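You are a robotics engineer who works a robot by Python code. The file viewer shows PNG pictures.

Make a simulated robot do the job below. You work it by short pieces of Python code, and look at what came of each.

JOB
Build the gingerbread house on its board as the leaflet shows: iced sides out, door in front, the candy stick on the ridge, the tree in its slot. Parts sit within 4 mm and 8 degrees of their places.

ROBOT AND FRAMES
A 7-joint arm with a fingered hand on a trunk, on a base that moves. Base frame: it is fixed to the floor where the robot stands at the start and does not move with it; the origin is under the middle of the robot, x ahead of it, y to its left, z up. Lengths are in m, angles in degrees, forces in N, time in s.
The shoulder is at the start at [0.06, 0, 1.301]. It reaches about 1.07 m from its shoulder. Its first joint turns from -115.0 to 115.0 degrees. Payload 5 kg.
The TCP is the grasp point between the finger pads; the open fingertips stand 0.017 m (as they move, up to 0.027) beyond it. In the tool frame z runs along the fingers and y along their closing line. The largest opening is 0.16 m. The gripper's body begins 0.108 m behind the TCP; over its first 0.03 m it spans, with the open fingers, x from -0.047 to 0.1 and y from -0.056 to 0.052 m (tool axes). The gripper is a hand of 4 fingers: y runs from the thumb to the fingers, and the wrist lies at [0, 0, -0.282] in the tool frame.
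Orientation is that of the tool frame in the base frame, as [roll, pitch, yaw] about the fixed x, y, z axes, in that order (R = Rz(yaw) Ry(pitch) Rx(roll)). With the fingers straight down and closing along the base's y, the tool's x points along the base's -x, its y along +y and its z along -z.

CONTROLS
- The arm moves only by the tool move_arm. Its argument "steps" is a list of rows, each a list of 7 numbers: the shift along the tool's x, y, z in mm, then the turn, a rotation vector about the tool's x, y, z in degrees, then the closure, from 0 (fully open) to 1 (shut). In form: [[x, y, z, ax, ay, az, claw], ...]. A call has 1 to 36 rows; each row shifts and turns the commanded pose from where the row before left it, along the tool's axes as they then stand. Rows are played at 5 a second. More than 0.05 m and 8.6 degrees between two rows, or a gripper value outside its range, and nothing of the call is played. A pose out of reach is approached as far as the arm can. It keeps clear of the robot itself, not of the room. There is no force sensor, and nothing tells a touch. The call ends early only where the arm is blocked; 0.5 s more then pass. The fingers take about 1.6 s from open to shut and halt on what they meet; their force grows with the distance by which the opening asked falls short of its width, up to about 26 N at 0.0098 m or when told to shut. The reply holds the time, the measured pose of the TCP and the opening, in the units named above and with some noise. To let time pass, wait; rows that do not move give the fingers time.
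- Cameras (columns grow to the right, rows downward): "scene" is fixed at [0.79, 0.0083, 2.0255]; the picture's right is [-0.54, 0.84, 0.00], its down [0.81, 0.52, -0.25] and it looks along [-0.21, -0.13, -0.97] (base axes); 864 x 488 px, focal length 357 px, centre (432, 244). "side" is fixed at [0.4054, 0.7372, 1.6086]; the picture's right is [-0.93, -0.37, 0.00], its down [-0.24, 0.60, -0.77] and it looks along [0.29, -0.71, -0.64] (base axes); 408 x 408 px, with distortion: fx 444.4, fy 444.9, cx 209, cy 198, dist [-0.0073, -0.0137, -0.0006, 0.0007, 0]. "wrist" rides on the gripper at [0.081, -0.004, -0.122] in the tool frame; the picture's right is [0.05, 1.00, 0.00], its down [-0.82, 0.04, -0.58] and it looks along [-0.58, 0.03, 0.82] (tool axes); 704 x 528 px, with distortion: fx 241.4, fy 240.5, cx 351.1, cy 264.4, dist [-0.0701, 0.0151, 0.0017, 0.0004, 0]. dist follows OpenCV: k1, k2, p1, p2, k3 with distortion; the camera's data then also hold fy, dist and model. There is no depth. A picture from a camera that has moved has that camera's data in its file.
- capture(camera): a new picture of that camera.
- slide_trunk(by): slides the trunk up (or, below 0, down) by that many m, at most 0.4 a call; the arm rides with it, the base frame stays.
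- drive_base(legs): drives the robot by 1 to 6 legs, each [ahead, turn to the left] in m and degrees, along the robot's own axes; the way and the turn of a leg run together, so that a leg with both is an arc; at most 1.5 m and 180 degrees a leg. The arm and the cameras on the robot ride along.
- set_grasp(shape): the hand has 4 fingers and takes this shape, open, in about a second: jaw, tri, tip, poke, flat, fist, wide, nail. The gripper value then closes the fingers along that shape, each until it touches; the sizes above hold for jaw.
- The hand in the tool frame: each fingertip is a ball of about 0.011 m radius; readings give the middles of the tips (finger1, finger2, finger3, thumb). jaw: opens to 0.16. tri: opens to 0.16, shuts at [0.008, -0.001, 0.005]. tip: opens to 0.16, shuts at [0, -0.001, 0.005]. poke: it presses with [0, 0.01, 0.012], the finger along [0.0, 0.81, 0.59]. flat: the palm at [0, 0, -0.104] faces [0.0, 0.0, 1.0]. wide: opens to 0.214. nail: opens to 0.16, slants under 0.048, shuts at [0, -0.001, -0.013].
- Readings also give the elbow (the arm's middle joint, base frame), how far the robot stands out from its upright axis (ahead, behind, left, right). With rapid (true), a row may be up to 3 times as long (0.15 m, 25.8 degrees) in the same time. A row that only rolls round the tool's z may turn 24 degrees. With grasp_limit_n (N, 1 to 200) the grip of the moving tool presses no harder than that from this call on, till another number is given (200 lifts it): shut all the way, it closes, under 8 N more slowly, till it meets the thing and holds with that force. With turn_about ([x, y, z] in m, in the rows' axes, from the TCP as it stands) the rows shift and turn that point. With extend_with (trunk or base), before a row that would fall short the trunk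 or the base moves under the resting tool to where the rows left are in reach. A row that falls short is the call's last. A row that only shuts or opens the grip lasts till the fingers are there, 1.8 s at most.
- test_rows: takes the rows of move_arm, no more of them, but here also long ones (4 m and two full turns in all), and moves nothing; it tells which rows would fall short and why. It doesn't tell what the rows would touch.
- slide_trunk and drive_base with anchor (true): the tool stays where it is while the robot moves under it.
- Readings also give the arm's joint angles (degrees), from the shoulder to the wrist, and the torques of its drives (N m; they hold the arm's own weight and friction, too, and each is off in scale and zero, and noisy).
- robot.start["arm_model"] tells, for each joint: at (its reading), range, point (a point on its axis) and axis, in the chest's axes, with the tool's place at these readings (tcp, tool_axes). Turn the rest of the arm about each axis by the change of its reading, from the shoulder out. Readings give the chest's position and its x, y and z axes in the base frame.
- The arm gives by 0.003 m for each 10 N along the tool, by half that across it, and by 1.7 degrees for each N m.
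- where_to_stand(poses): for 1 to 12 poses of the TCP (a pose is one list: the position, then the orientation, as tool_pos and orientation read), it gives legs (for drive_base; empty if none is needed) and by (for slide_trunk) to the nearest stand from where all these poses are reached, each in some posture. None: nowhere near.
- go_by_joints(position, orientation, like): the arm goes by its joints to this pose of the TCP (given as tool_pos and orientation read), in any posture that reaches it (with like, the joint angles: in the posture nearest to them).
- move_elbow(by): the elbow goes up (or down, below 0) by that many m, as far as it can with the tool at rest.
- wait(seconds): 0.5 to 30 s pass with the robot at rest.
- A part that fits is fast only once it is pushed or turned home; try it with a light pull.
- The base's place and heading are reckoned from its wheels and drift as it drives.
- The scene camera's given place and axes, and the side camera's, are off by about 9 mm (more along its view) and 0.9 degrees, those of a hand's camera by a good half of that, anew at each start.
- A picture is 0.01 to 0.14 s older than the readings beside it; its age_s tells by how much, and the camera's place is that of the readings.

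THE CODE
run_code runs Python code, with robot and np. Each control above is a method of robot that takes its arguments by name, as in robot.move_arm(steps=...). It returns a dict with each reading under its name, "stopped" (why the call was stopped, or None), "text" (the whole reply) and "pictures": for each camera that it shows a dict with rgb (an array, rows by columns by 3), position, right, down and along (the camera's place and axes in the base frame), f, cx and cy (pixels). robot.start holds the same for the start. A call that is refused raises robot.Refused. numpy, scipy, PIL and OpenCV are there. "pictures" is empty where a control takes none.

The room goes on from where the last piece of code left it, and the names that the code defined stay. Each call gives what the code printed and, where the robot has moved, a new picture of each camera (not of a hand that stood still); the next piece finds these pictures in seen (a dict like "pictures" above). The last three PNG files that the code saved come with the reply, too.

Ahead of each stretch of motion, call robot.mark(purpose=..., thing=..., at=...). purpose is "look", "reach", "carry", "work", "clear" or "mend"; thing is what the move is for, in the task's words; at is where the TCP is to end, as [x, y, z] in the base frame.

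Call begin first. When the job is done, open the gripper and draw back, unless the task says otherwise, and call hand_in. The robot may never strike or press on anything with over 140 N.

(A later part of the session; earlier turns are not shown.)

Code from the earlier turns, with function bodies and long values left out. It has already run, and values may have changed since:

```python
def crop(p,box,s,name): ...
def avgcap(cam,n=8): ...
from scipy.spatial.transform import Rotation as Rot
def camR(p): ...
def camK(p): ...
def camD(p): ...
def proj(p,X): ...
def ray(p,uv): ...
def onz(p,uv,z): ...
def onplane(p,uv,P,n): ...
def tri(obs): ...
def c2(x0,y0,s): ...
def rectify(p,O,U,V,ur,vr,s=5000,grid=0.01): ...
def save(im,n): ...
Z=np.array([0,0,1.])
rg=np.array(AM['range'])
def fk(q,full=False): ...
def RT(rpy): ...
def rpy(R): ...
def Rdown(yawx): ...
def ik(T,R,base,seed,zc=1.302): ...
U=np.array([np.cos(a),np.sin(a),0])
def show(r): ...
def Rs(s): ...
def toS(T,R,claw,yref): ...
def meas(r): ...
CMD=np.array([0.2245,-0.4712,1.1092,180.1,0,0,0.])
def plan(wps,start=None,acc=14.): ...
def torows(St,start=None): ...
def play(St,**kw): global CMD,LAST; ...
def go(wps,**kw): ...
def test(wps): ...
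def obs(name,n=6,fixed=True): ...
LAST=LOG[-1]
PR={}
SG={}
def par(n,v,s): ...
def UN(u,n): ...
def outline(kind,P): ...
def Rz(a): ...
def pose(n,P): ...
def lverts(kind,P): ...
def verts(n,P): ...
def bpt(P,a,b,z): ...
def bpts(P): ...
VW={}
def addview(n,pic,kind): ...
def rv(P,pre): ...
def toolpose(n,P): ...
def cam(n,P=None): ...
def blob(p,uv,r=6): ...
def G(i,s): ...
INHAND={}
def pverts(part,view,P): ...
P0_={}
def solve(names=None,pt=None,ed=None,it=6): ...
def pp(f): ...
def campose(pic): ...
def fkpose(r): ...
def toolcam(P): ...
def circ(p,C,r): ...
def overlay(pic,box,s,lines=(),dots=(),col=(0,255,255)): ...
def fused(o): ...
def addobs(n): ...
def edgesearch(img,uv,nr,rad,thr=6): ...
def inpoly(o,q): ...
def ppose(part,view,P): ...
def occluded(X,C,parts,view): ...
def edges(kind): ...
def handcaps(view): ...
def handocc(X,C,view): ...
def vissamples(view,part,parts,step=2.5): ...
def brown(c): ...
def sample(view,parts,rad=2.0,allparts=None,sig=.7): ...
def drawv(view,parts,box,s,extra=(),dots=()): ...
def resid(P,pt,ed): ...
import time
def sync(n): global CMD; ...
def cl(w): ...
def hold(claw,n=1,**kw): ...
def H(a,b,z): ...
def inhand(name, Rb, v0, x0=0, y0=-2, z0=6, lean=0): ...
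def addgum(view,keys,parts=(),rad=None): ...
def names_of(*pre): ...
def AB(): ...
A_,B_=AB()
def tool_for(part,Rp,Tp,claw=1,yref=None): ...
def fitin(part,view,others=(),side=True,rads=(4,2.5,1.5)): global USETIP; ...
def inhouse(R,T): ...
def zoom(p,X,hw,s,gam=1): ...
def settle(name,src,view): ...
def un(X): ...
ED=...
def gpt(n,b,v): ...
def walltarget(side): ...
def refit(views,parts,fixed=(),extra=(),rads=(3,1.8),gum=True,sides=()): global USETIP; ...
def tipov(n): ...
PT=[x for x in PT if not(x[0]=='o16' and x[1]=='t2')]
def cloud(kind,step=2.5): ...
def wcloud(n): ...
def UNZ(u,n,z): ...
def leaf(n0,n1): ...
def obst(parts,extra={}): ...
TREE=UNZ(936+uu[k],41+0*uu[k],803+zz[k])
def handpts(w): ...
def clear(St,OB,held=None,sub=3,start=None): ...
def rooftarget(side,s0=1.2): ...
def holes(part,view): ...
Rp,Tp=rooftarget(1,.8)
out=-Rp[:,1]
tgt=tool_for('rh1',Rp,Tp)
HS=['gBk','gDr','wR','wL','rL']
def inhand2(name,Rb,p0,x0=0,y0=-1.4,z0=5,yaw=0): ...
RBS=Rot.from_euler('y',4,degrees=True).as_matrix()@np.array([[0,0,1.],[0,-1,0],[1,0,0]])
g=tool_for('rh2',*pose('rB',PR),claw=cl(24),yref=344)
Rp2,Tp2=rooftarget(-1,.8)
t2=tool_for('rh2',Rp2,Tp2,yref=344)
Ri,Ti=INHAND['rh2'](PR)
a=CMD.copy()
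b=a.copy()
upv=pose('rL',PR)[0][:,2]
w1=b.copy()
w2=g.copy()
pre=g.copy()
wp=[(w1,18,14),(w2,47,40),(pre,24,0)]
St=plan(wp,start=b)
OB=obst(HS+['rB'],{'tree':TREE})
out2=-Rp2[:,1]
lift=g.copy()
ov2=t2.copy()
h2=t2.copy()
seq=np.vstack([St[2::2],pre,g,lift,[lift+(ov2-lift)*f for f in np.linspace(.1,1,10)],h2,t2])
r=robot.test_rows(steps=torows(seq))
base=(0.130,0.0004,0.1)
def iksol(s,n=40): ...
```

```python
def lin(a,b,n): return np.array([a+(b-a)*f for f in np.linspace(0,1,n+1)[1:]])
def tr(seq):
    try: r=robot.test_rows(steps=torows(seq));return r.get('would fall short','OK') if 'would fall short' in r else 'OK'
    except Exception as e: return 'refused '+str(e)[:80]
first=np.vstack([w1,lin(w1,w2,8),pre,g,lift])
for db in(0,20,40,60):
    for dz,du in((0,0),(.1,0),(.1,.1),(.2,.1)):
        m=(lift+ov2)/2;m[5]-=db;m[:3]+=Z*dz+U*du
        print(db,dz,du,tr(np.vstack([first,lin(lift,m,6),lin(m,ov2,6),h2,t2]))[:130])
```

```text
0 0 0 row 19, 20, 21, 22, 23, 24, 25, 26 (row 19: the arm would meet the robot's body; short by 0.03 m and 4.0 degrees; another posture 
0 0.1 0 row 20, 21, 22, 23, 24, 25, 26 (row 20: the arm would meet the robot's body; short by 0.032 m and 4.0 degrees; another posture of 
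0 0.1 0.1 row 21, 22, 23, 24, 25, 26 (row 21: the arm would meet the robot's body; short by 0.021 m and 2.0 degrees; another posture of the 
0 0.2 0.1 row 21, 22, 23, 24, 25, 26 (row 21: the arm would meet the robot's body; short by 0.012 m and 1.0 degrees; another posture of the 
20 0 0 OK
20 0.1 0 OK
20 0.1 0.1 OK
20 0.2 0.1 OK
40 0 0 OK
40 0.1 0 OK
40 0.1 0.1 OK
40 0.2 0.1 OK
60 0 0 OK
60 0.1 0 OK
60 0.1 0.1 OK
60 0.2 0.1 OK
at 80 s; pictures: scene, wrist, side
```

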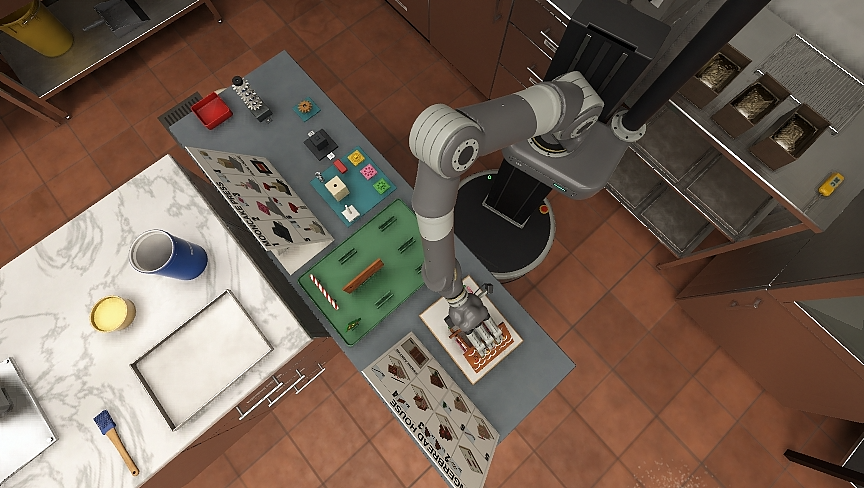

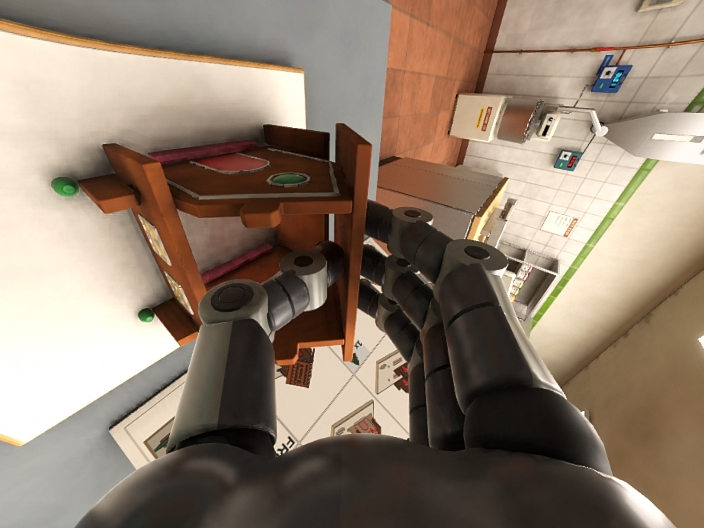

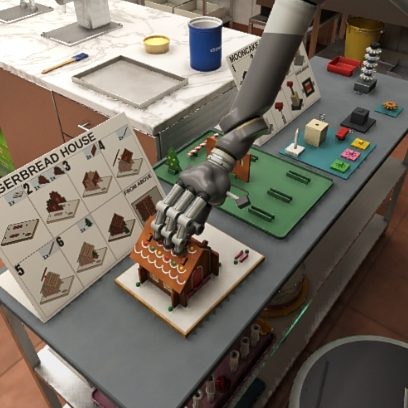

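```python
robot.mark(purpose='clear',thing='left roof panel',at=list(w1[:3]))
play(np.array([a,b,b]))
robot.mark(purpose='reach',thing='right roof panel',at=list(g[:3]))
play(St);o=obs('o20');addobs('o20');print(LAST['elbow'])
refit({'o20side':HS,'o20scene':HS},['rL'],fixed=HS,rads=(2,1.5));holes('rL','o20')
save(drawv('o20',['rB'],(150,100,550,450),3),'a.png');save(drawv('o20side',HS,(115,205,235,320),9),'b.png')
```

```text
stopped None t 82.4 pos [0.724, 0.1613, 0.9422] ori [127.2, 0.5, 161.1] w 0.0275
 q [27.0, 58.8, 23.0, 112.4, -89.5, -39.1, 26.3] tq [-0.81, -28.3, 6.21, -2.7, 0.22, -1.39, 0.17] chest [0.1299, 0.0004, 1.3018] base [0.1307, 0.0002, 0.2]
 tips [[0.0298, 0.0238, 0.006], [0.0001, 0.0233, 0.0066], [-0.0289, 0.0248, 0.0058], [0.0002, -0.0255, 0.004]]
 rows 3 cmd [  0.7236   0.1605   0.9425 521.8179 -52.7747  -0.9519   0.825 ] 
 meas-cmd mm/deg [ 0.45  0.81 -0.33 -0.06 -0.02  0.12]
stopped None t 88.5 pos [0.6621, -0.2434, 0.8676] ori [179.8, -85.8, -21.1] w 0.0335
 q [91.3, 107.7, 31.2, 115.2, -31.9, -89.1, 63.9] tq [-0.12, -20.45, 8.39, 6.14, -1.58, -1.65, 0.06] chest [0.1297, 0.0002, 1.3027] base [0.1306, 0.0002, 0.2]
 tips [[0.0299, 0.0279, 0.0056], [0.0003, 0.0284, 0.0064], [-0.0296, 0.0268, 0.0075], [-0.0003, -0.0298, 0.0039]]
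 rows 28 cmd [  0.6607  -0.2438   0.8673 338.5468   0.1198  85.952    0.7875] 
 meas-cmd mm/deg [ 1.41  0.39  0.26  0.15 -0.13 -0.15]
[0.2015, -0.3586, 1.1509]
n 349 rms 0.565649367394381 median 0.27288381248021726
n 334 rms 0.4534591603360876 median 0.2545982545936632
rL  house frame mm [-0.4 72.9 70.5] yaw,lean,pitch [179.04 -44.8   -0.47]

tab span 0.09947748716907236
   hole+ offset (along, inward, upslope) mm [ 0.1 -0.7  0.2]
   hole- offset (along, inward, upslope) mm [0.1 0.  0.1]
   top offset (along, inward, upslope) mm [ 0.  -0.4  0.2]
   eave offset (along, inward, upslope) mm [ 0.1 -0.1  0.2]
at 88 s; pictures: scene, wrist, side, a.png, b.png
```

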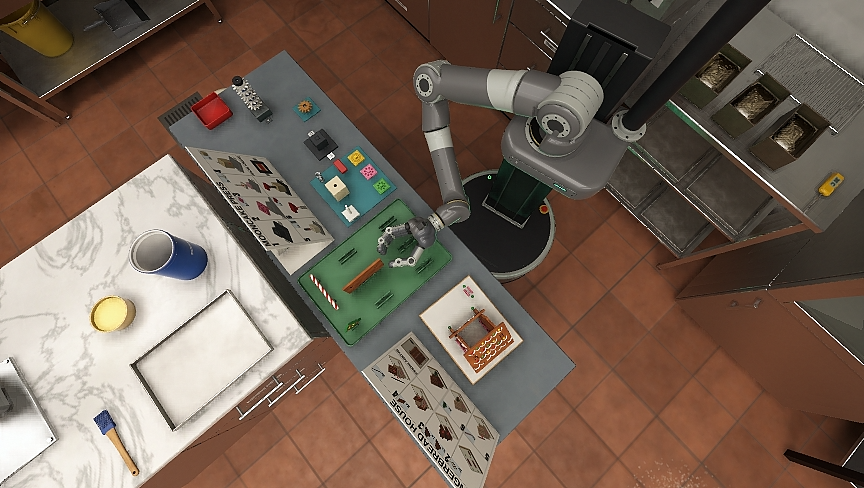

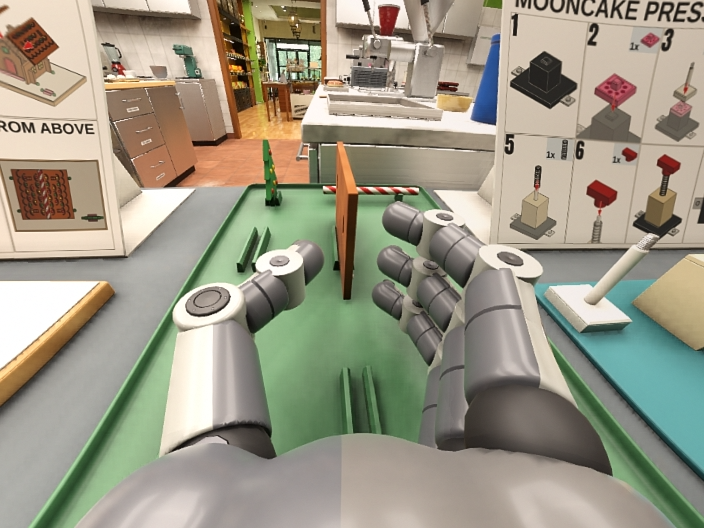

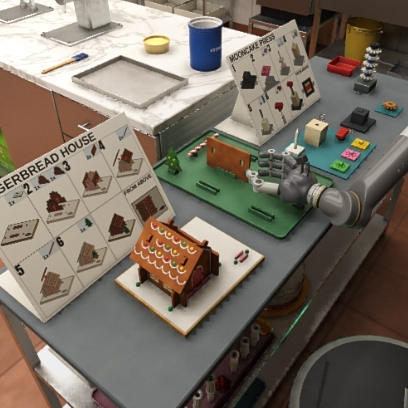

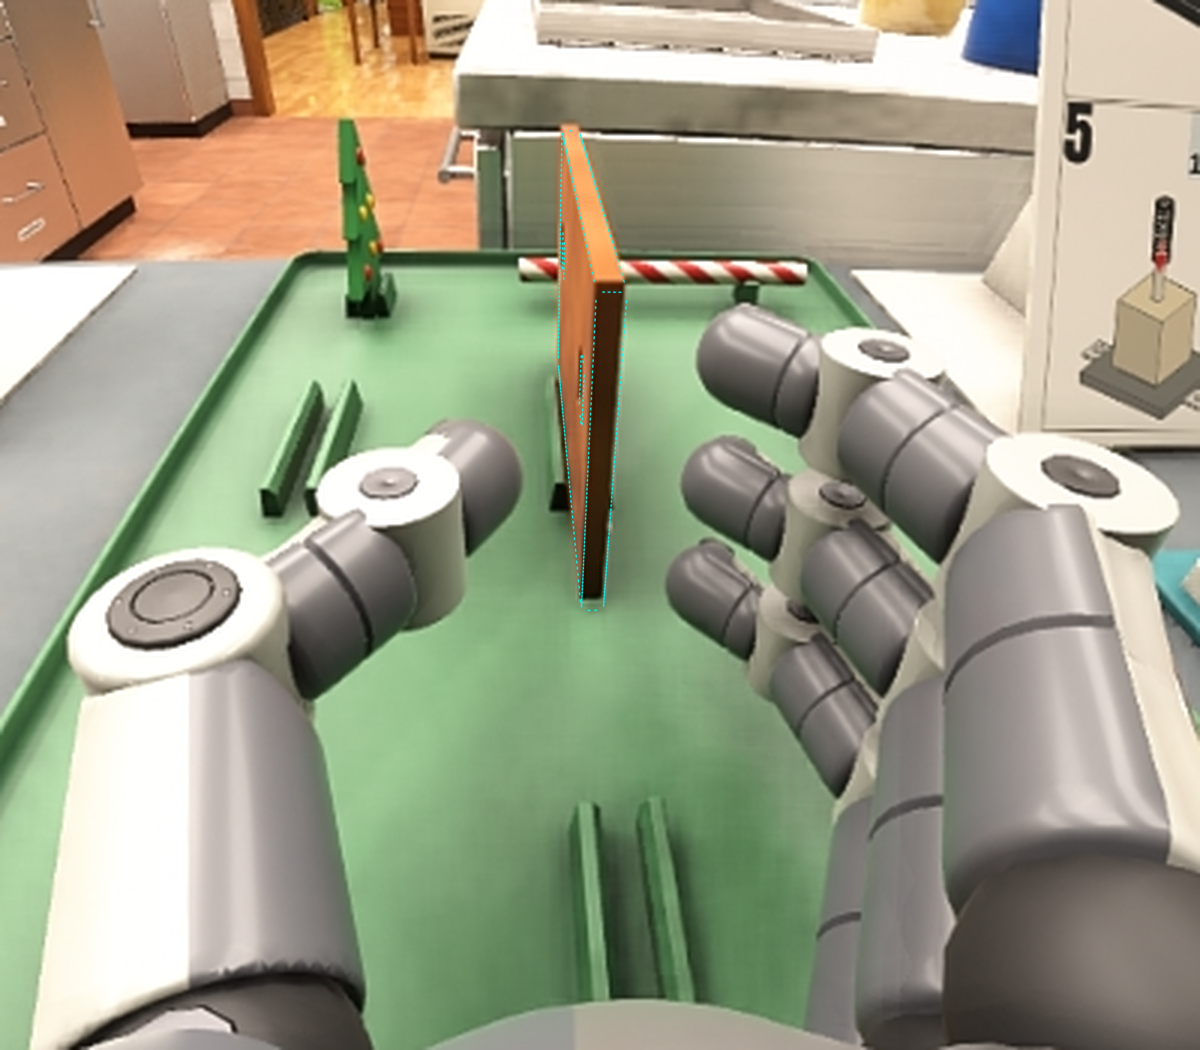

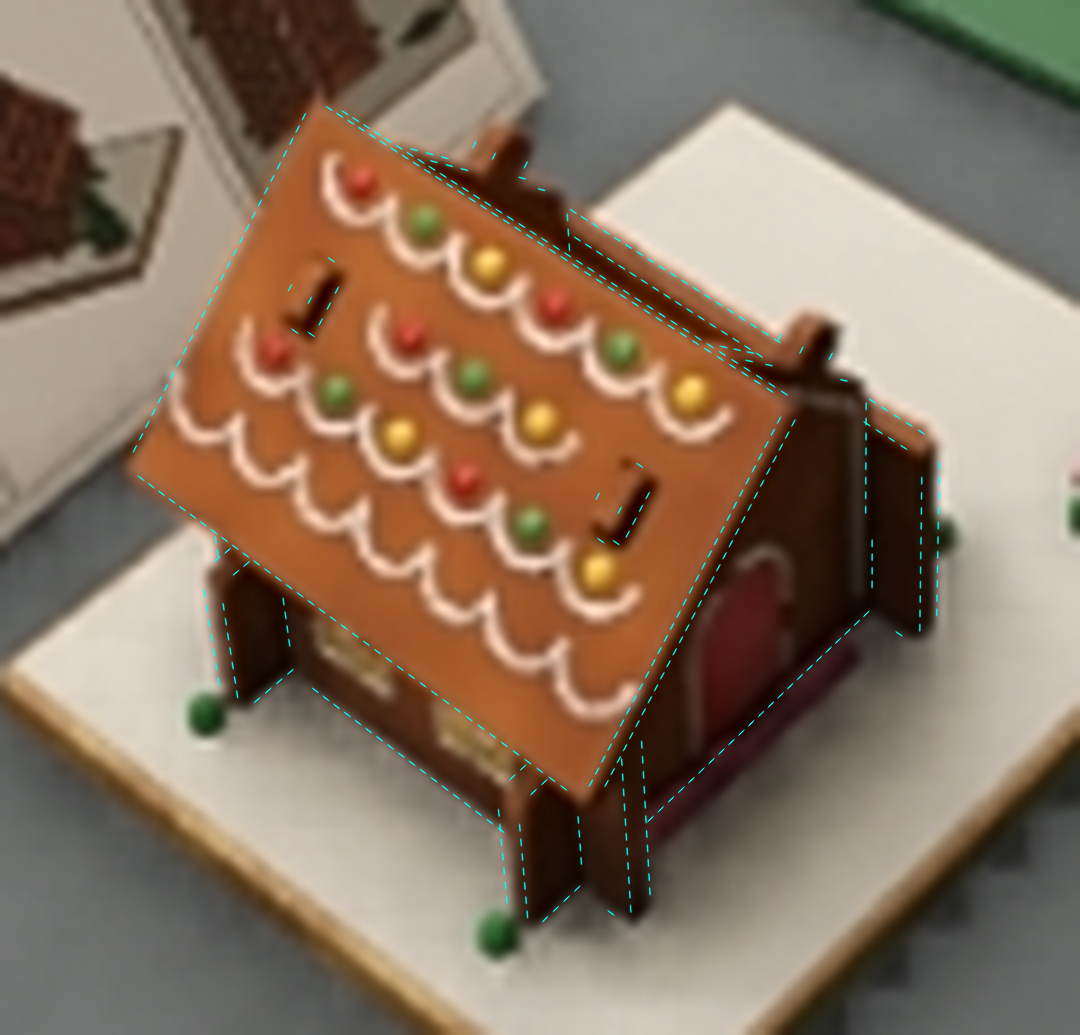

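```python
k=c2(150,100,3)
PT+=[('o20',('rB',15),k(581,598),.5),('o20',('rB',3),k(602,599),.5),('o20',('rB',14),k(597,283),.5),('o20',('rB',2),k(625,284),.5)]
import copy
PRsave=dict(PR)
for n in('gBk','gDr'):
    for kk in('x','y','yaw'):SG[n+'.'+kk]=2
HV={'o16':['gBk','gDr'],'o18':['gBk','gDr','wL'],'o19':['gBk','gDr','wL'],'o17side':['gBk','gDr','wL','wR'],'o20side':['gBk','gDr','wL','wR','rL']}
OCC={'o16':['wh2','wR'],'o18':['rh1','wR'],'o19':['rh1','wR']}
EDold=[e for e in ED if e['part'] not in('gBk','gDr')]
USETIP=True;t0=time.time()
nm=[k for k in PR if not k.startswith(('gh','wh2','rh1','rh2')) or k=='gh']
for rad in(4,2):
    e=sample('o14',['rA','rB'],rad,['rA','rB','wh2'])+sample('o17',['rB'],rad,['rB','rh1'])+sample('o20',['rB'],rad)+sample('o20side',['rB'],min(rad,2),sig=1.)
    for v,ps in HV.items():e+=sample(v,ps,min(rad,2.5),ps+OCC.get(v,[]),sig=.7 if VW[v]['kind']=='w' else 1.)
    EG=EDold+e;solve(nm,PT,EG,2);print(time.time()-t0)
print('  '.join('%s %.2f>%.2f'%(k,PRsave[k],PR[k]) for k in nm if abs(PR[k]-PRsave[k])>.3 and not k.startswith('tip')))
pp(lambda k:k.startswith(('he','o20:','rB.','o19:','o18:')) or k in('rl','rh','t','ztray','zb'))
for n in HS:print(n,end='');inhouse(*pose(n,PR))
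save(drawv('o20',['rB'],(310,130,390,310),7),'a.png')
```

```text
n 6246 rms 0.7026719776374738 median 0.286516387327307
18.35263705253601
n 6244 rms 0.6623374849862073 median 0.2827748806597302
36.98933243751526
gw 74.77>75.09  gs3 60.81>61.38  gec 3.03>3.57  gh 83.91>84.41  gp 134.18>134.84  ta2 47.08>47.81  tc 1.96>2.51  ztray 802.84>803.86  zb 813.44>814.29  by 111.76>112.41  gz 5.91>6.40  gB.y -133.82>-133.47  gD.x 587.58>587.88  wN.x 559.10>559.62  rA.x 786.35>786.77  rA.y -182.64>-182.16  rB.x 760.16>760.88  wF.x 731.81>732.74  he0 0.84>0.44  side0 -0.84>0.94  he1 -4.01>-3.46  side1 1.44>0.17  scene1 1.56>1.88  he2 -5.86>-7.00  side2 14.50>11.82  scene2 -2.77>-4.53  o1:2 0.41>0.85  o2:1 -0.34>-0.03  o2:2 0.01>0.59  o3:2 -0.20>0.19  rt 12.60>12.11  gBk.x 769.08>769.40  gBk.dz 4.39>3.62  gBk.yaw 72.80>73.12  o8:0 -0.26>0.28  wh1.y -1.79>-2.13  gDr.dz 4.21>3.45  o11:0 -0.17>0.17  o11:1 0.41>0.03  o12:0 0.73>-0.10  o12:2 0.04>-0.43  o13:1 -0.33>0.00  wR.x 705.67>704.97  wR.yaw -18.97>-18.53  o14:0 -0.43>0.12  o16:1 -0.80>-0.17  o16:2 0.39>-0.05  o17:0 0.00>-0.52  o17:1 0.00>0.39  o17:2 0.00>-0.30  o18:0 -0.02>0.33  o18:1 -1.52>-0.71  o18:2 -0.68>-0.26  o19:0 -0.59>-0.20  o19:1 -0.90>-0.21  rL.x 744.27>744.61  rL.lean -44.80>-45.45  o20:0 0.00>-0.52  o20:2 0.00>-0.43
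t=6.40(0.03)  rl=75.91(0.10)  rh=99.65(0.18)  ztray=803.86(0.32)  zb=814.29(0.53)  rB.x=760.88(0.20)  rB.y=-273.55(0.20)  rB.dz=0.02(0.05)  rB.yaw=-15.60(0.05)  rB.lean=0.07(0.07)  rB.pit=0.05(0.04)  he0=0.44(0.18)  he1=-3.46(0.17)  he2=-7.00(0.24)  he3=-0.47(0.04)  he4=-0.02(0.03)  he5=-0.06(0.04)  o18:0=0.33(0.22)  o18:1=-0.71(0.24)  o18:2=-0.26(0.25)  o18:3=-0.07(0.05)  o18:4=-0.02(0.05)  o18:5=0.06(0.05)  o19:0=-0.20(0.21)  o19:1=-0.21(0.24)  o19:2=-0.28(0.25)  o19:3=0.02(0.05)  o19:4=-0.04(0.06)  o19:5=0.00(0.05)  o20:0=-0.52(0.38)  o20:1=0.05(0.23)  o20:2=-0.43(0.32)  o20:3=0.02(0.07)  o20:4=0.04(0.07)  o20:5=-0.03(0.06)
gBk  house frame mm [50.3 -0.4  3.6] yaw,lean,pitch [91.41 -0.1  -0.05]
gDr  house frame mm [-49.3   0.1   3.5] yaw,lean,pitch [-88.84   0.13  -0.04]
wR  house frame mm [  0.6 -55.5   3.7] yaw,lean,pitch [-0.24 -0.06 -0.  ]
wL  house frame mm [-1.2 54.   3.7] yaw,lean,pitch [179.4   -0.06   0.01]
rL  house frame mm [ 0.1 72.4 70.3] yaw,lean,pitch [179.19 -45.45  -0.55]
at 88 s; pictures: a.png
```

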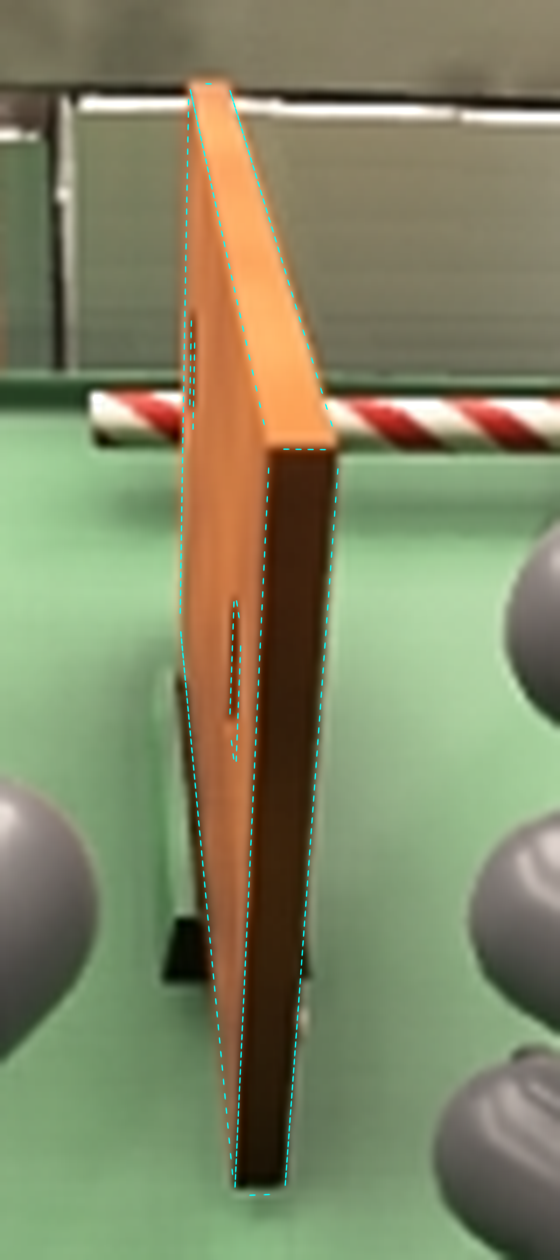

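```python
sync('o20')
inhand2('rh2',RBS,(-PR['rl']+8.0,0,62),yaw=5.8)
g=tool_for('rh2',*pose('rB',PR),claw=cl(22),yref=344);print(g,un(g[:3]))
robot.mark(purpose='reach',thing='right roof panel',at=list(g[:3]))
c=g.copy();c[6]=1
play(np.vstack([plan([(g,12,0)]),c]),grasp_limit_n=22);o=obs('o21');addobs('o21')
fitin('rh2','o21',rads=(3,2,1.5))
Ri,Ti=INHAND['rh2'](PR);print('tips in plate',[np.round(Ri.T@(np.array(t)-Ti)*1000,1) for t in LAST['fingertips']])
Rp2,Tp2=rooftarget(-1,.8);out2=-Rp2[:,1];t2=tool_for('rh2',Rp2,Tp2,yref=344)
save(drawv('o21',['rh2'],(250,110,450,350),5),'a.png');save(drawv('o21side',['rh2'],(195,125,305,205),10),'b.png')
```

```text
sync [  0.6616  -0.2436   0.8677 338.6155   0.0065  85.7654   0.7875]
[  0.6903  -0.2549   0.8663 338.6019   0.0632  85.9481   0.8625] [733.9 -53.4 866.3]
stopped None t 90.9 pos [0.6903, -0.2552, 0.865] ori [179.6, -85.7, -20.9] w 0.0024
 q [88.7, 108.0, 34.1, 111.8, -30.5, -86.4, 63.7] tq [-0.82, -20.41, 8.05, 5.56, -1.43, -1.63, 0.13] chest [0.1298, 0.0002, 1.3027] base [0.1307, 0.0002, 0.2]
 tips [[0.0305, 0.0113, 0.0055], [-0.0006, 0.0104, 0.0074], [-0.0298, 0.0116, 0.0066], [0.0005, -0.0149, 0.0039]]
 rows 5 cmd [  0.6903  -0.2549   0.8663 338.6019   0.0632  85.9481   1.    ] 
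 meas-cmd mm/deg [-0.04 -0.34 -1.29  0.1  -0.09 -0.25]
n 231 rms 0.7517267827389293 median 0.2554844573152054
n 239 rms 0.6327789571824127 median 0.2549604479648181
n 237 rms 0.548912947999992 median 0.2624077765000637
rh2.x=1.29(0.30)  rh2.y=-1.78(0.07)  rh2.z=5.00(0.43)  rh2.yaw=5.61(0.06)  rh2.lean=0.18(0.09)  rh2.pit=-0.50(0.20)
tips in plate [array([-66.4, -13.2,  91.1]), array([-66.9, -12.4,  60. ]), array([-70.1, -13.4,  30.9]), array([-67.8,  13.2,  61.3])]
tab span 0.09977078370597386
at 91 s; pictures: scene, wrist, side, a.png, b.png
```

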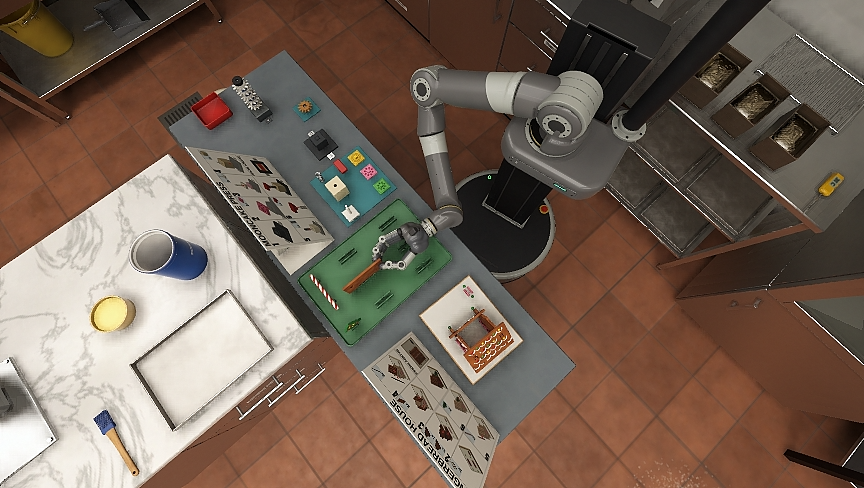

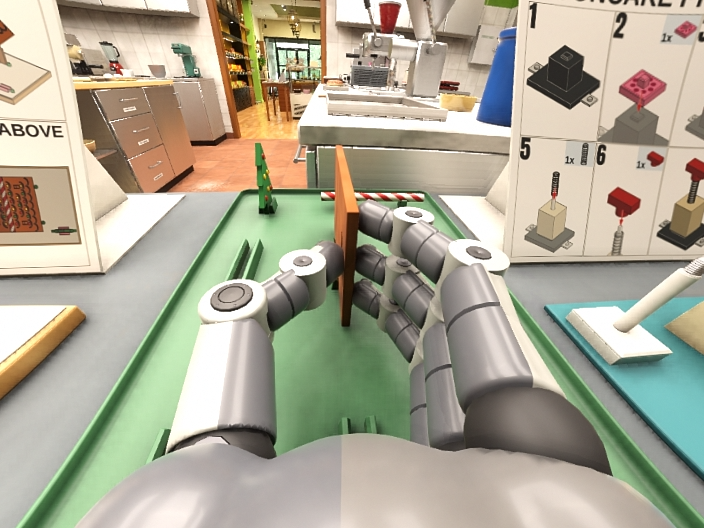

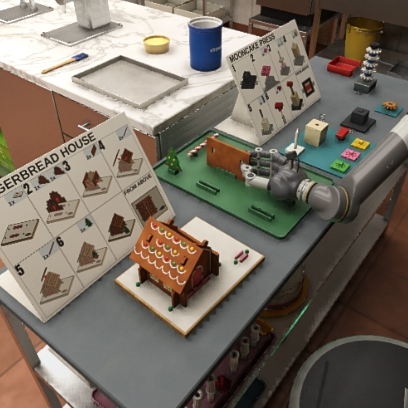

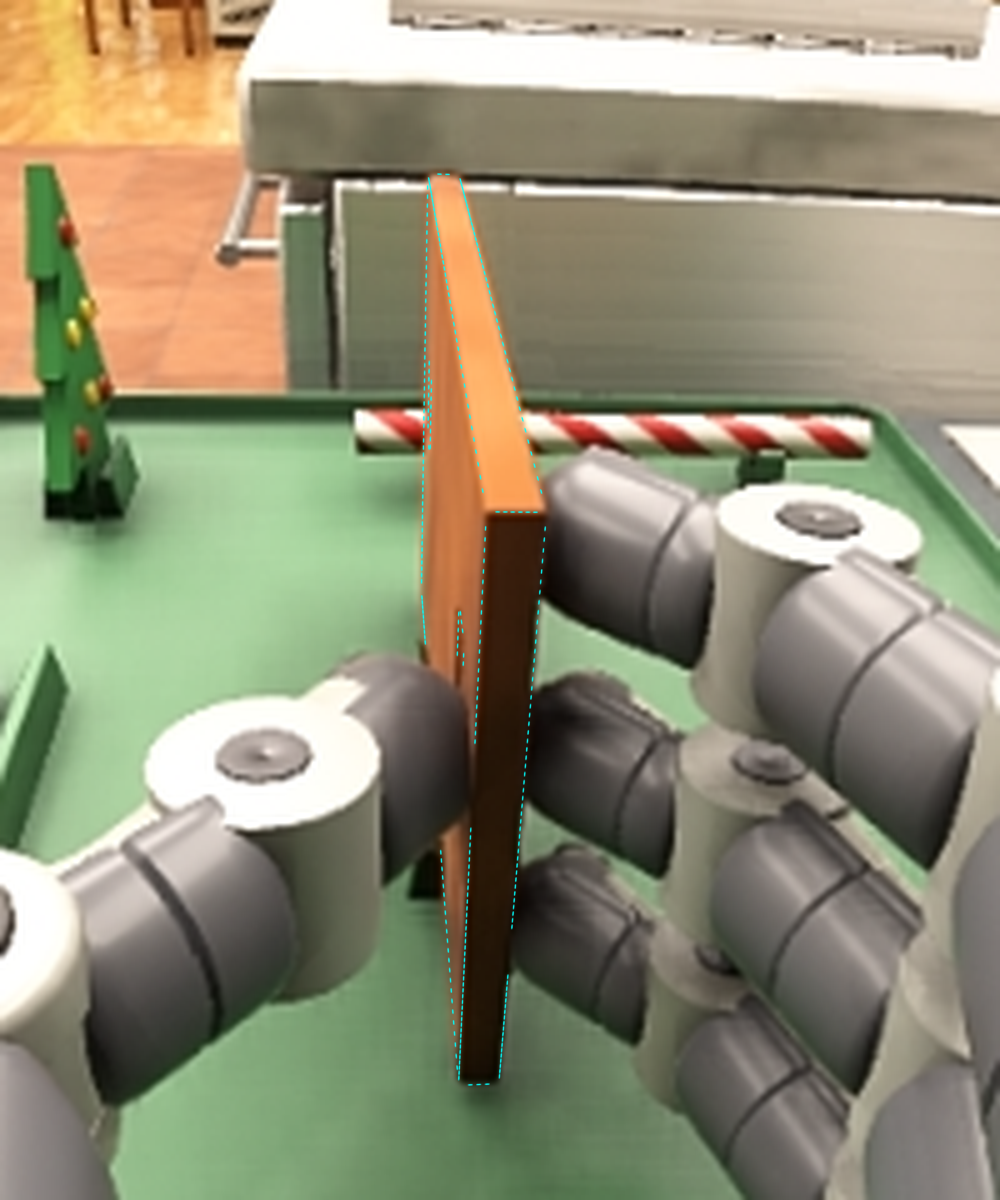

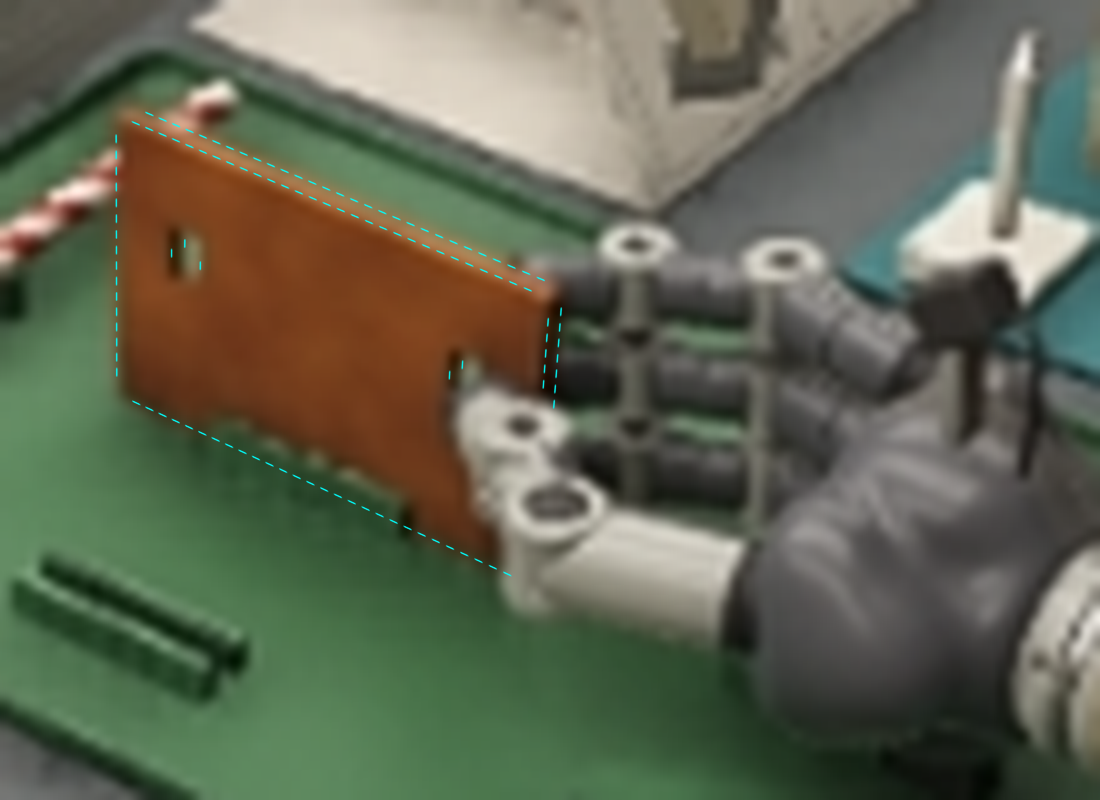

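```python
sync('o21')
y_=PR['rh2.yaw'];PR['rh2.yaw']=8.2;t2=tool_for('rh2',Rp2,Tp2,yref=344);PR['rh2.yaw']=y_;print(t2)
OB=obst(HS,{'tree':TREE})
def carry2(db,zm,start):
    lift=start.copy();lift[2]=.935
    ov2=t2.copy();ov2[:3]+=out2*.06+Z*.015
    h2=t2.copy();h2[:3]+=out2*.028;h2[:3]-=A_*.002
    m=lift+(ov2-lift)*.5;m[5]-=db;m[2]=zm
    return plan([(lift,18,35),(m,32,70),(ov2,30,25),(h2,14,0)],start=start,acc=9)
for db,zm in((0,.98),(15,.99),(22,1.0),(28,1.01),(36,1.02),(45,1.03)):
    St=carry2(db,zm,CMD);print(db,len(St),tr(np.vstack([St,lin(St[-1],t2,2)]))[:150]);clear(St,OB,'rh2')
```

```text
sync [  0.6904  -0.2542   0.8655 338.6424  -0.0464  85.7169   1.    ]
[  0.6436   0.1388   0.9278 329.7383 -44.6621  93.6814   1.    ]
0 19 OK
hand-gDr 4.2 @19.0; hand-wR 33.5 @19.0; hand-rL 22.0 @17.0; hand-table 16.4 @0.0; held-gDr 16.6 @19.0; held-gBk 20.9 @19.0; held-rL 26.7 @19.0; held-wR 32.1 @19.0  of 19
15 20 OK
hand-gDr 4.2 @20.0; hand-wR 33.5 @20.0; hand-rL 22.1 @18.0; hand-table 16.4 @0.0; held-gDr 16.6 @20.0; held-gBk 20.9 @20.0; held-rL 26.7 @20.0; held-wR 32.1 @20.0  of 20
22 20 OK
hand-gDr 4.2 @20.0; hand-wR 33.5 @20.0; hand-rL 22.1 @18.0; hand-table 16.4 @0.0; held-gDr 16.6 @20.0; held-gBk 20.9 @20.0; held-rL 26.7 @20.0; held-wR 32.1 @20.0  of 20
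28 20 OK
hand-gDr 4.2 @20.0; hand-wR 33.5 @20.0; hand-rL 22.0 @18.0; hand-table 16.4 @0.0; held-gDr 16.6 @20.0; held-gBk 20.9 @20.0; held-rL 26.7 @20.0; held-wR 32.1 @20.0  of 20
36 22 OK
hand-gDr 4.2 @22.0; hand-wR 33.5 @22.0; hand-rL 22.1 @20.0; hand-table 16.4 @0.0; held-gDr 16.6 @22.0; held-gBk 20.9 @22.0; held-rL 26.7 @22.0; held-wR 32.1 @22.0  of 22
45 24 OK
hand-gDr 4.2 @24.0; hand-wR 33.5 @24.0; hand-rL 22.0 @22.0; hand-table 16.4 @0.0; held-gDr 16.6 @24.0; held-gBk 20.9 @24.0; held-rL 26.7 @24.0; held-wR 32.1 @24.0  of 24
at 91 s; pictures: scene, wrist, side
```

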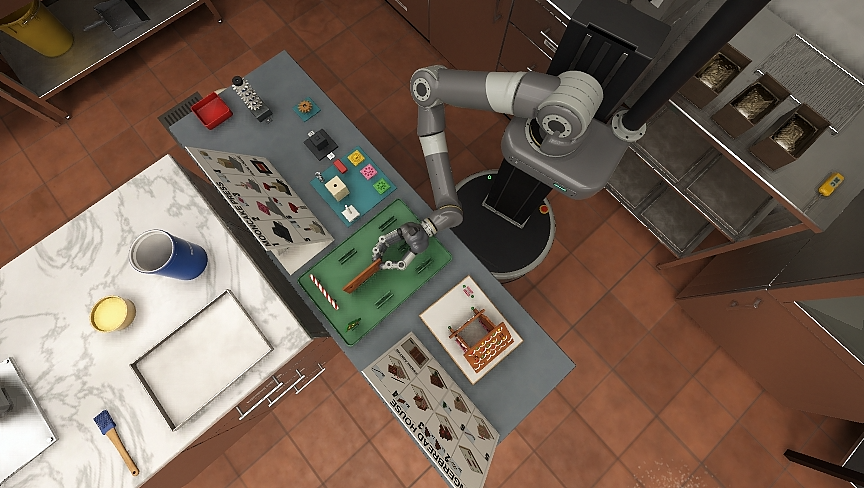

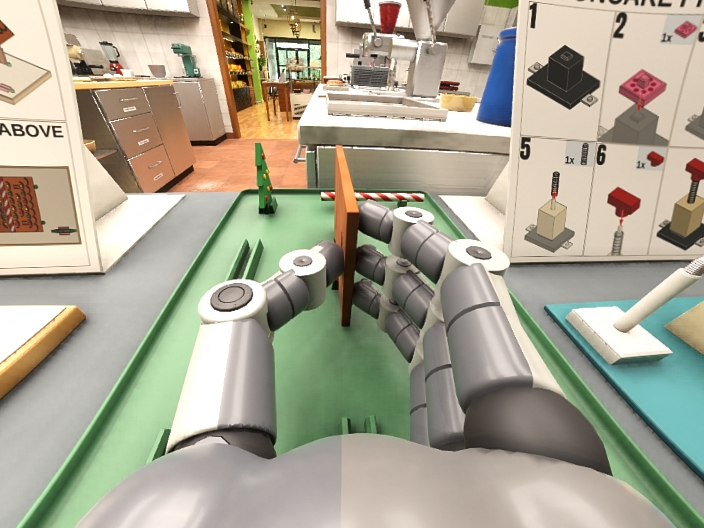

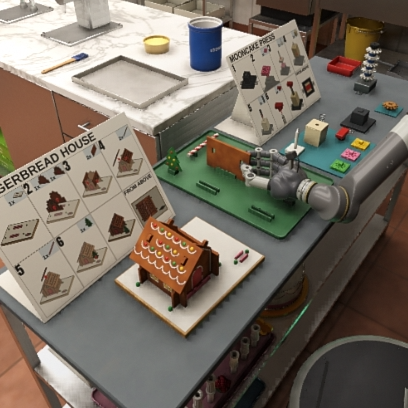

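```python
robot.mark(purpose='carry',thing='right roof panel',at=list(t2[:3]))
l=CMD.copy();l[2]+=.022
go([(l,10,0)]);o=obs('o22');addobs('o22')
fitin('rh2','o22',rads=(5,3,2,1.5))
Ri,Ti=INHAND['rh2'](PR);print('tips in plate',[np.round(Ri.T@(np.array(t)-Ti)*1000,1) for t in LAST['fingertips']])
save(drawv('o22',['rh2'],(250,110,450,350),4),'a.png');save(drawv('o22side',['rh2'],(195,115,305,205),8),'b.png')
```

```text
stopped None t 91.9 pos [0.6917, -0.2553, 0.8886] ori [-175.8, -85.6, -25.7] w 0.0021
 q [89.1, 105.5, 35.1, 115.3, -28.5, -86.8, 62.9] tq [-1.11, -20.48, 10.02, 5.98, -1.78, -1.91, 0.13] chest [0.1297, -0.001, 1.302] base [0.1307, 0.0002, 0.2]
 tips [[0.0305, 0.0113, 0.0055], [-0.0001, 0.011, 0.0056], [-0.0302, 0.0097, 0.006], [0.0003, -0.0135, 0.0039]]
 rows 3 cmd [  0.6904  -0.2542   0.8875 338.6424  -0.0464  85.7169   1.    ] 
 meas-cmd mm/deg [ 1.33 -1.05  1.13 -0.15  0.37 -0.11]
n 238 rms 0.6555179416557481 median 0.25334732730436477
n 231 rms 0.5861496065835032 median 0.2523909442373033
n 231 rms 0.4986129766445812 median 0.25721592701666046
n 231 rms 0.46994774624273367 median 0.2577703662424875
rh2.x=0.94(0.30)  rh2.y=-1.18(0.07)  rh2.z=5.18(0.44)  rh2.yaw=6.00(0.06)  rh2.lean=1.08(0.09)  rh2.pit=0.21(0.19)
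tips in plate [array([-67. , -12.1,  91.7]), array([-68.8, -12.2,  61.2]), array([-70.3, -11.3,  31.1]), array([-67.9,  12.4,  61.2])]
at 92 s; pictures: scene, wrist, side, a.png, b.png
```

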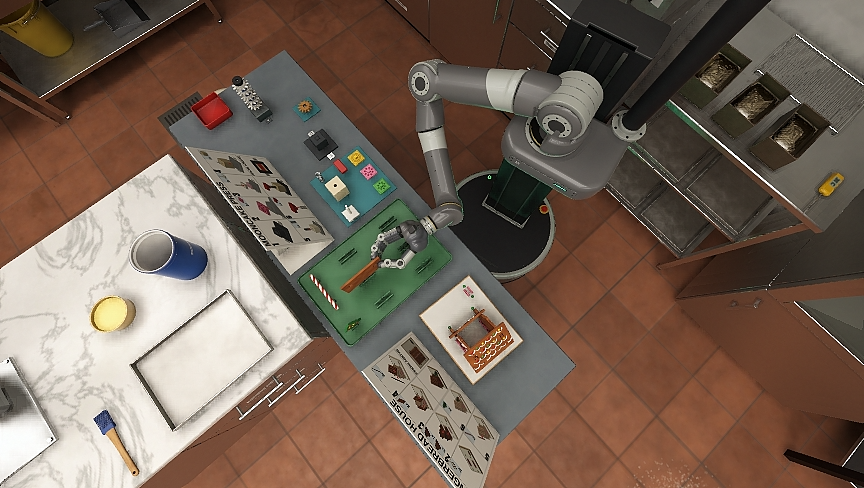

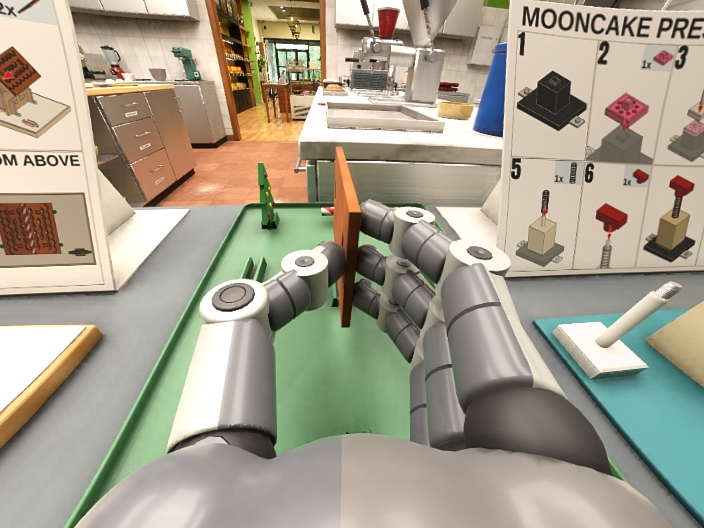

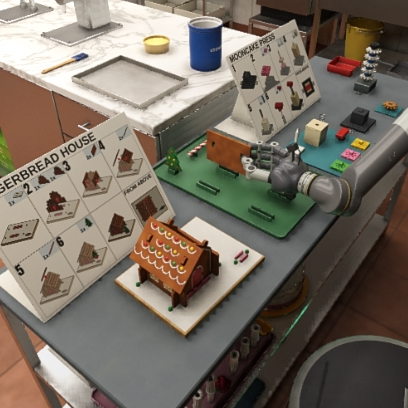

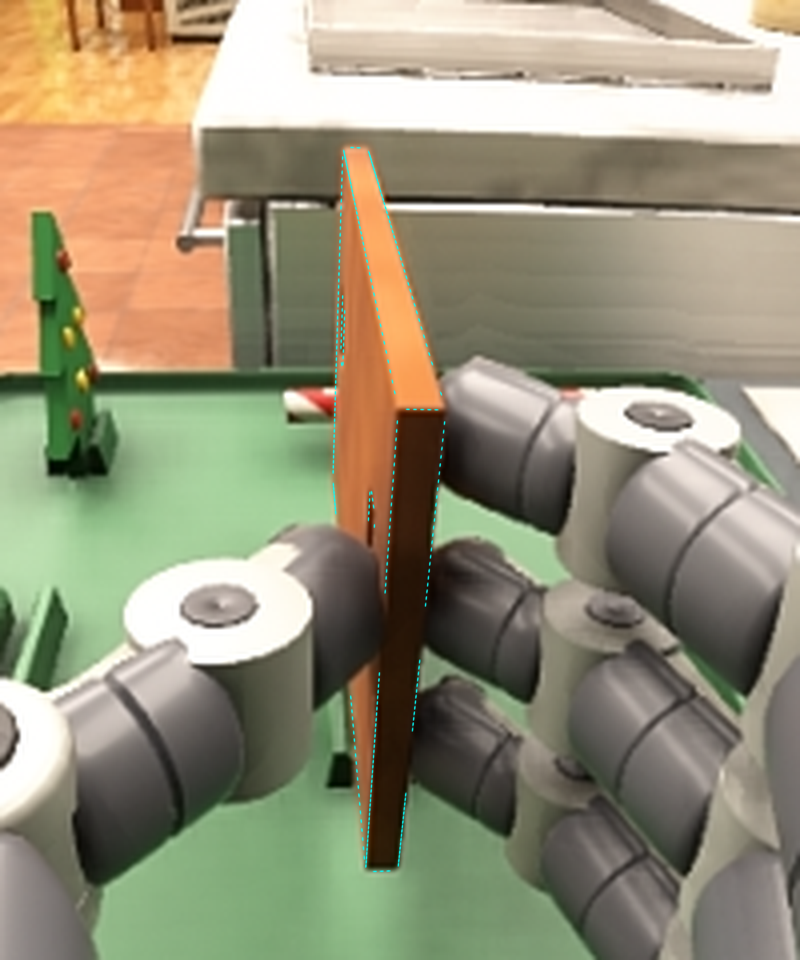

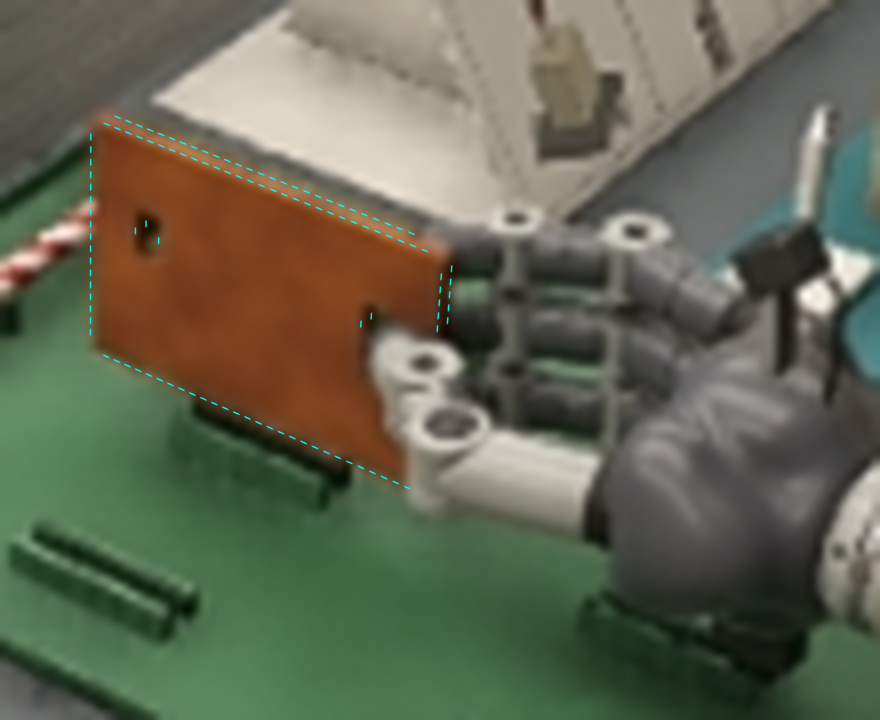

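```python
sync('o22')
y_=PR['rh2.yaw'];PR['rh2.yaw']=8.3;t2=tool_for('rh2',Rp2,Tp2,yref=344);PR['rh2.yaw']=y_;print(t2)
lift=CMD.copy();lift[2]=.935
ov2=t2.copy();ov2[:3]+=out2*.06+Z*.015-A_*.008
h2=t2.copy();h2[:3]+=out2*.03-A_*.006
m=lift+(ov2-lift)*.5;m[5]-=16;m[2]=.99
St=plan([(lift,18,35),(m,30,70),(ov2,28,25),(h2,14,0)],acc=9)
res=tr(np.vstack([St,lin(St[-1],t2,3)]));print(res);clear(St,OB,'rh2')
if res=='OK':
    play(St);o=obs('o23');addobs('o23');print(LAST['elbow'])
    fitin('rh2','o23',HS,rads=(8,5,3,2,1.5));holes('rh2','o23')
    save(drawv('o23',['rh2']+HS,(100,60,500,420),3),'a.png');save(drawv('o23side',['rh2']+HS,(125,185,255,320),8),'b.png')
```

```text
sync [  0.6915  -0.2554   0.8887 338.543    0.3601  85.6759   1.    ]
[  0.6437   0.1394   0.9276 329.4275 -45.43    94.7316   1.    ]
OK
hand-gDr 8.5 @19.0; hand-wR 35.0 @19.0; hand-rL 24.7 @18.0; hand-table 39.8 @0.0; held-gBk 22.5 @19.0; held-gDr 18.6 @19.0; held-rL 29.0 @19.0; held-wR 34.2 @19.0  of 19
stopped None t 98.9 pos [0.6288, 0.1218, 0.9452] ori [84.8, -44.5, 66.4] w 0.0018
 q [-42.0, 83.0, 8.4, 114.3, 125.3, -136.1, 109.8] tq [-0.26, -27.81, -0.35, 1.62, 0.46, -0.8, 0.07] chest [0.1296, -0.0005, 1.3023] base [0.1307, 0.0002, 0.2]
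 tips [[0.0305, 0.0113, 0.0055], [-0.0001, 0.011, 0.0056], [-0.0302, 0.0097, 0.006], [0.0003, -0.0135, 0.0039]]
 rows 19 cmd [  0.6312   0.1212   0.9488 329.4275 -45.43    94.7316   1.    ] 
 meas-cmd mm/deg [-2.45  0.57 -3.58 -0.43  0.17  0.54]
[0.4784, 0.2616, 1.3095]
n 227 rms 2.049203733174781 median 0.3786593029684026
n 230 rms 1.006819948359142 median 0.2935781742042972
n 229 rms 0.8103059332780752 median 0.29077949861160485
n 229 rms 0.7775019235607464 median 0.2959414701005318
n 227 rms 0.5839109434089749 median 0.262561891551107
rh2.x=0.45(0.31)  rh2.y=-1.15(0.07)  rh2.z=5.91(0.48)  rh2.yaw=7.84(0.06)  rh2.lean=1.13(0.10)  rh2.pit=0.22(0.22)
tab span 0.09977078370597386
   hole+ offset (along, inward, upslope) mm [ -7.8 -29.4  -2.9]
   hole- offset (along, inward, upslope) mm [ -7.8 -28.   -3.2]
   top offset (along, inward, upslope) mm [ -7.9 -28.8  -3.1]
   eave offset (along, inward, upslope) mm [ -7.6 -28.5  -3.1]
at 99 s; pictures: scene, wrist, side, a.png, b.png
```

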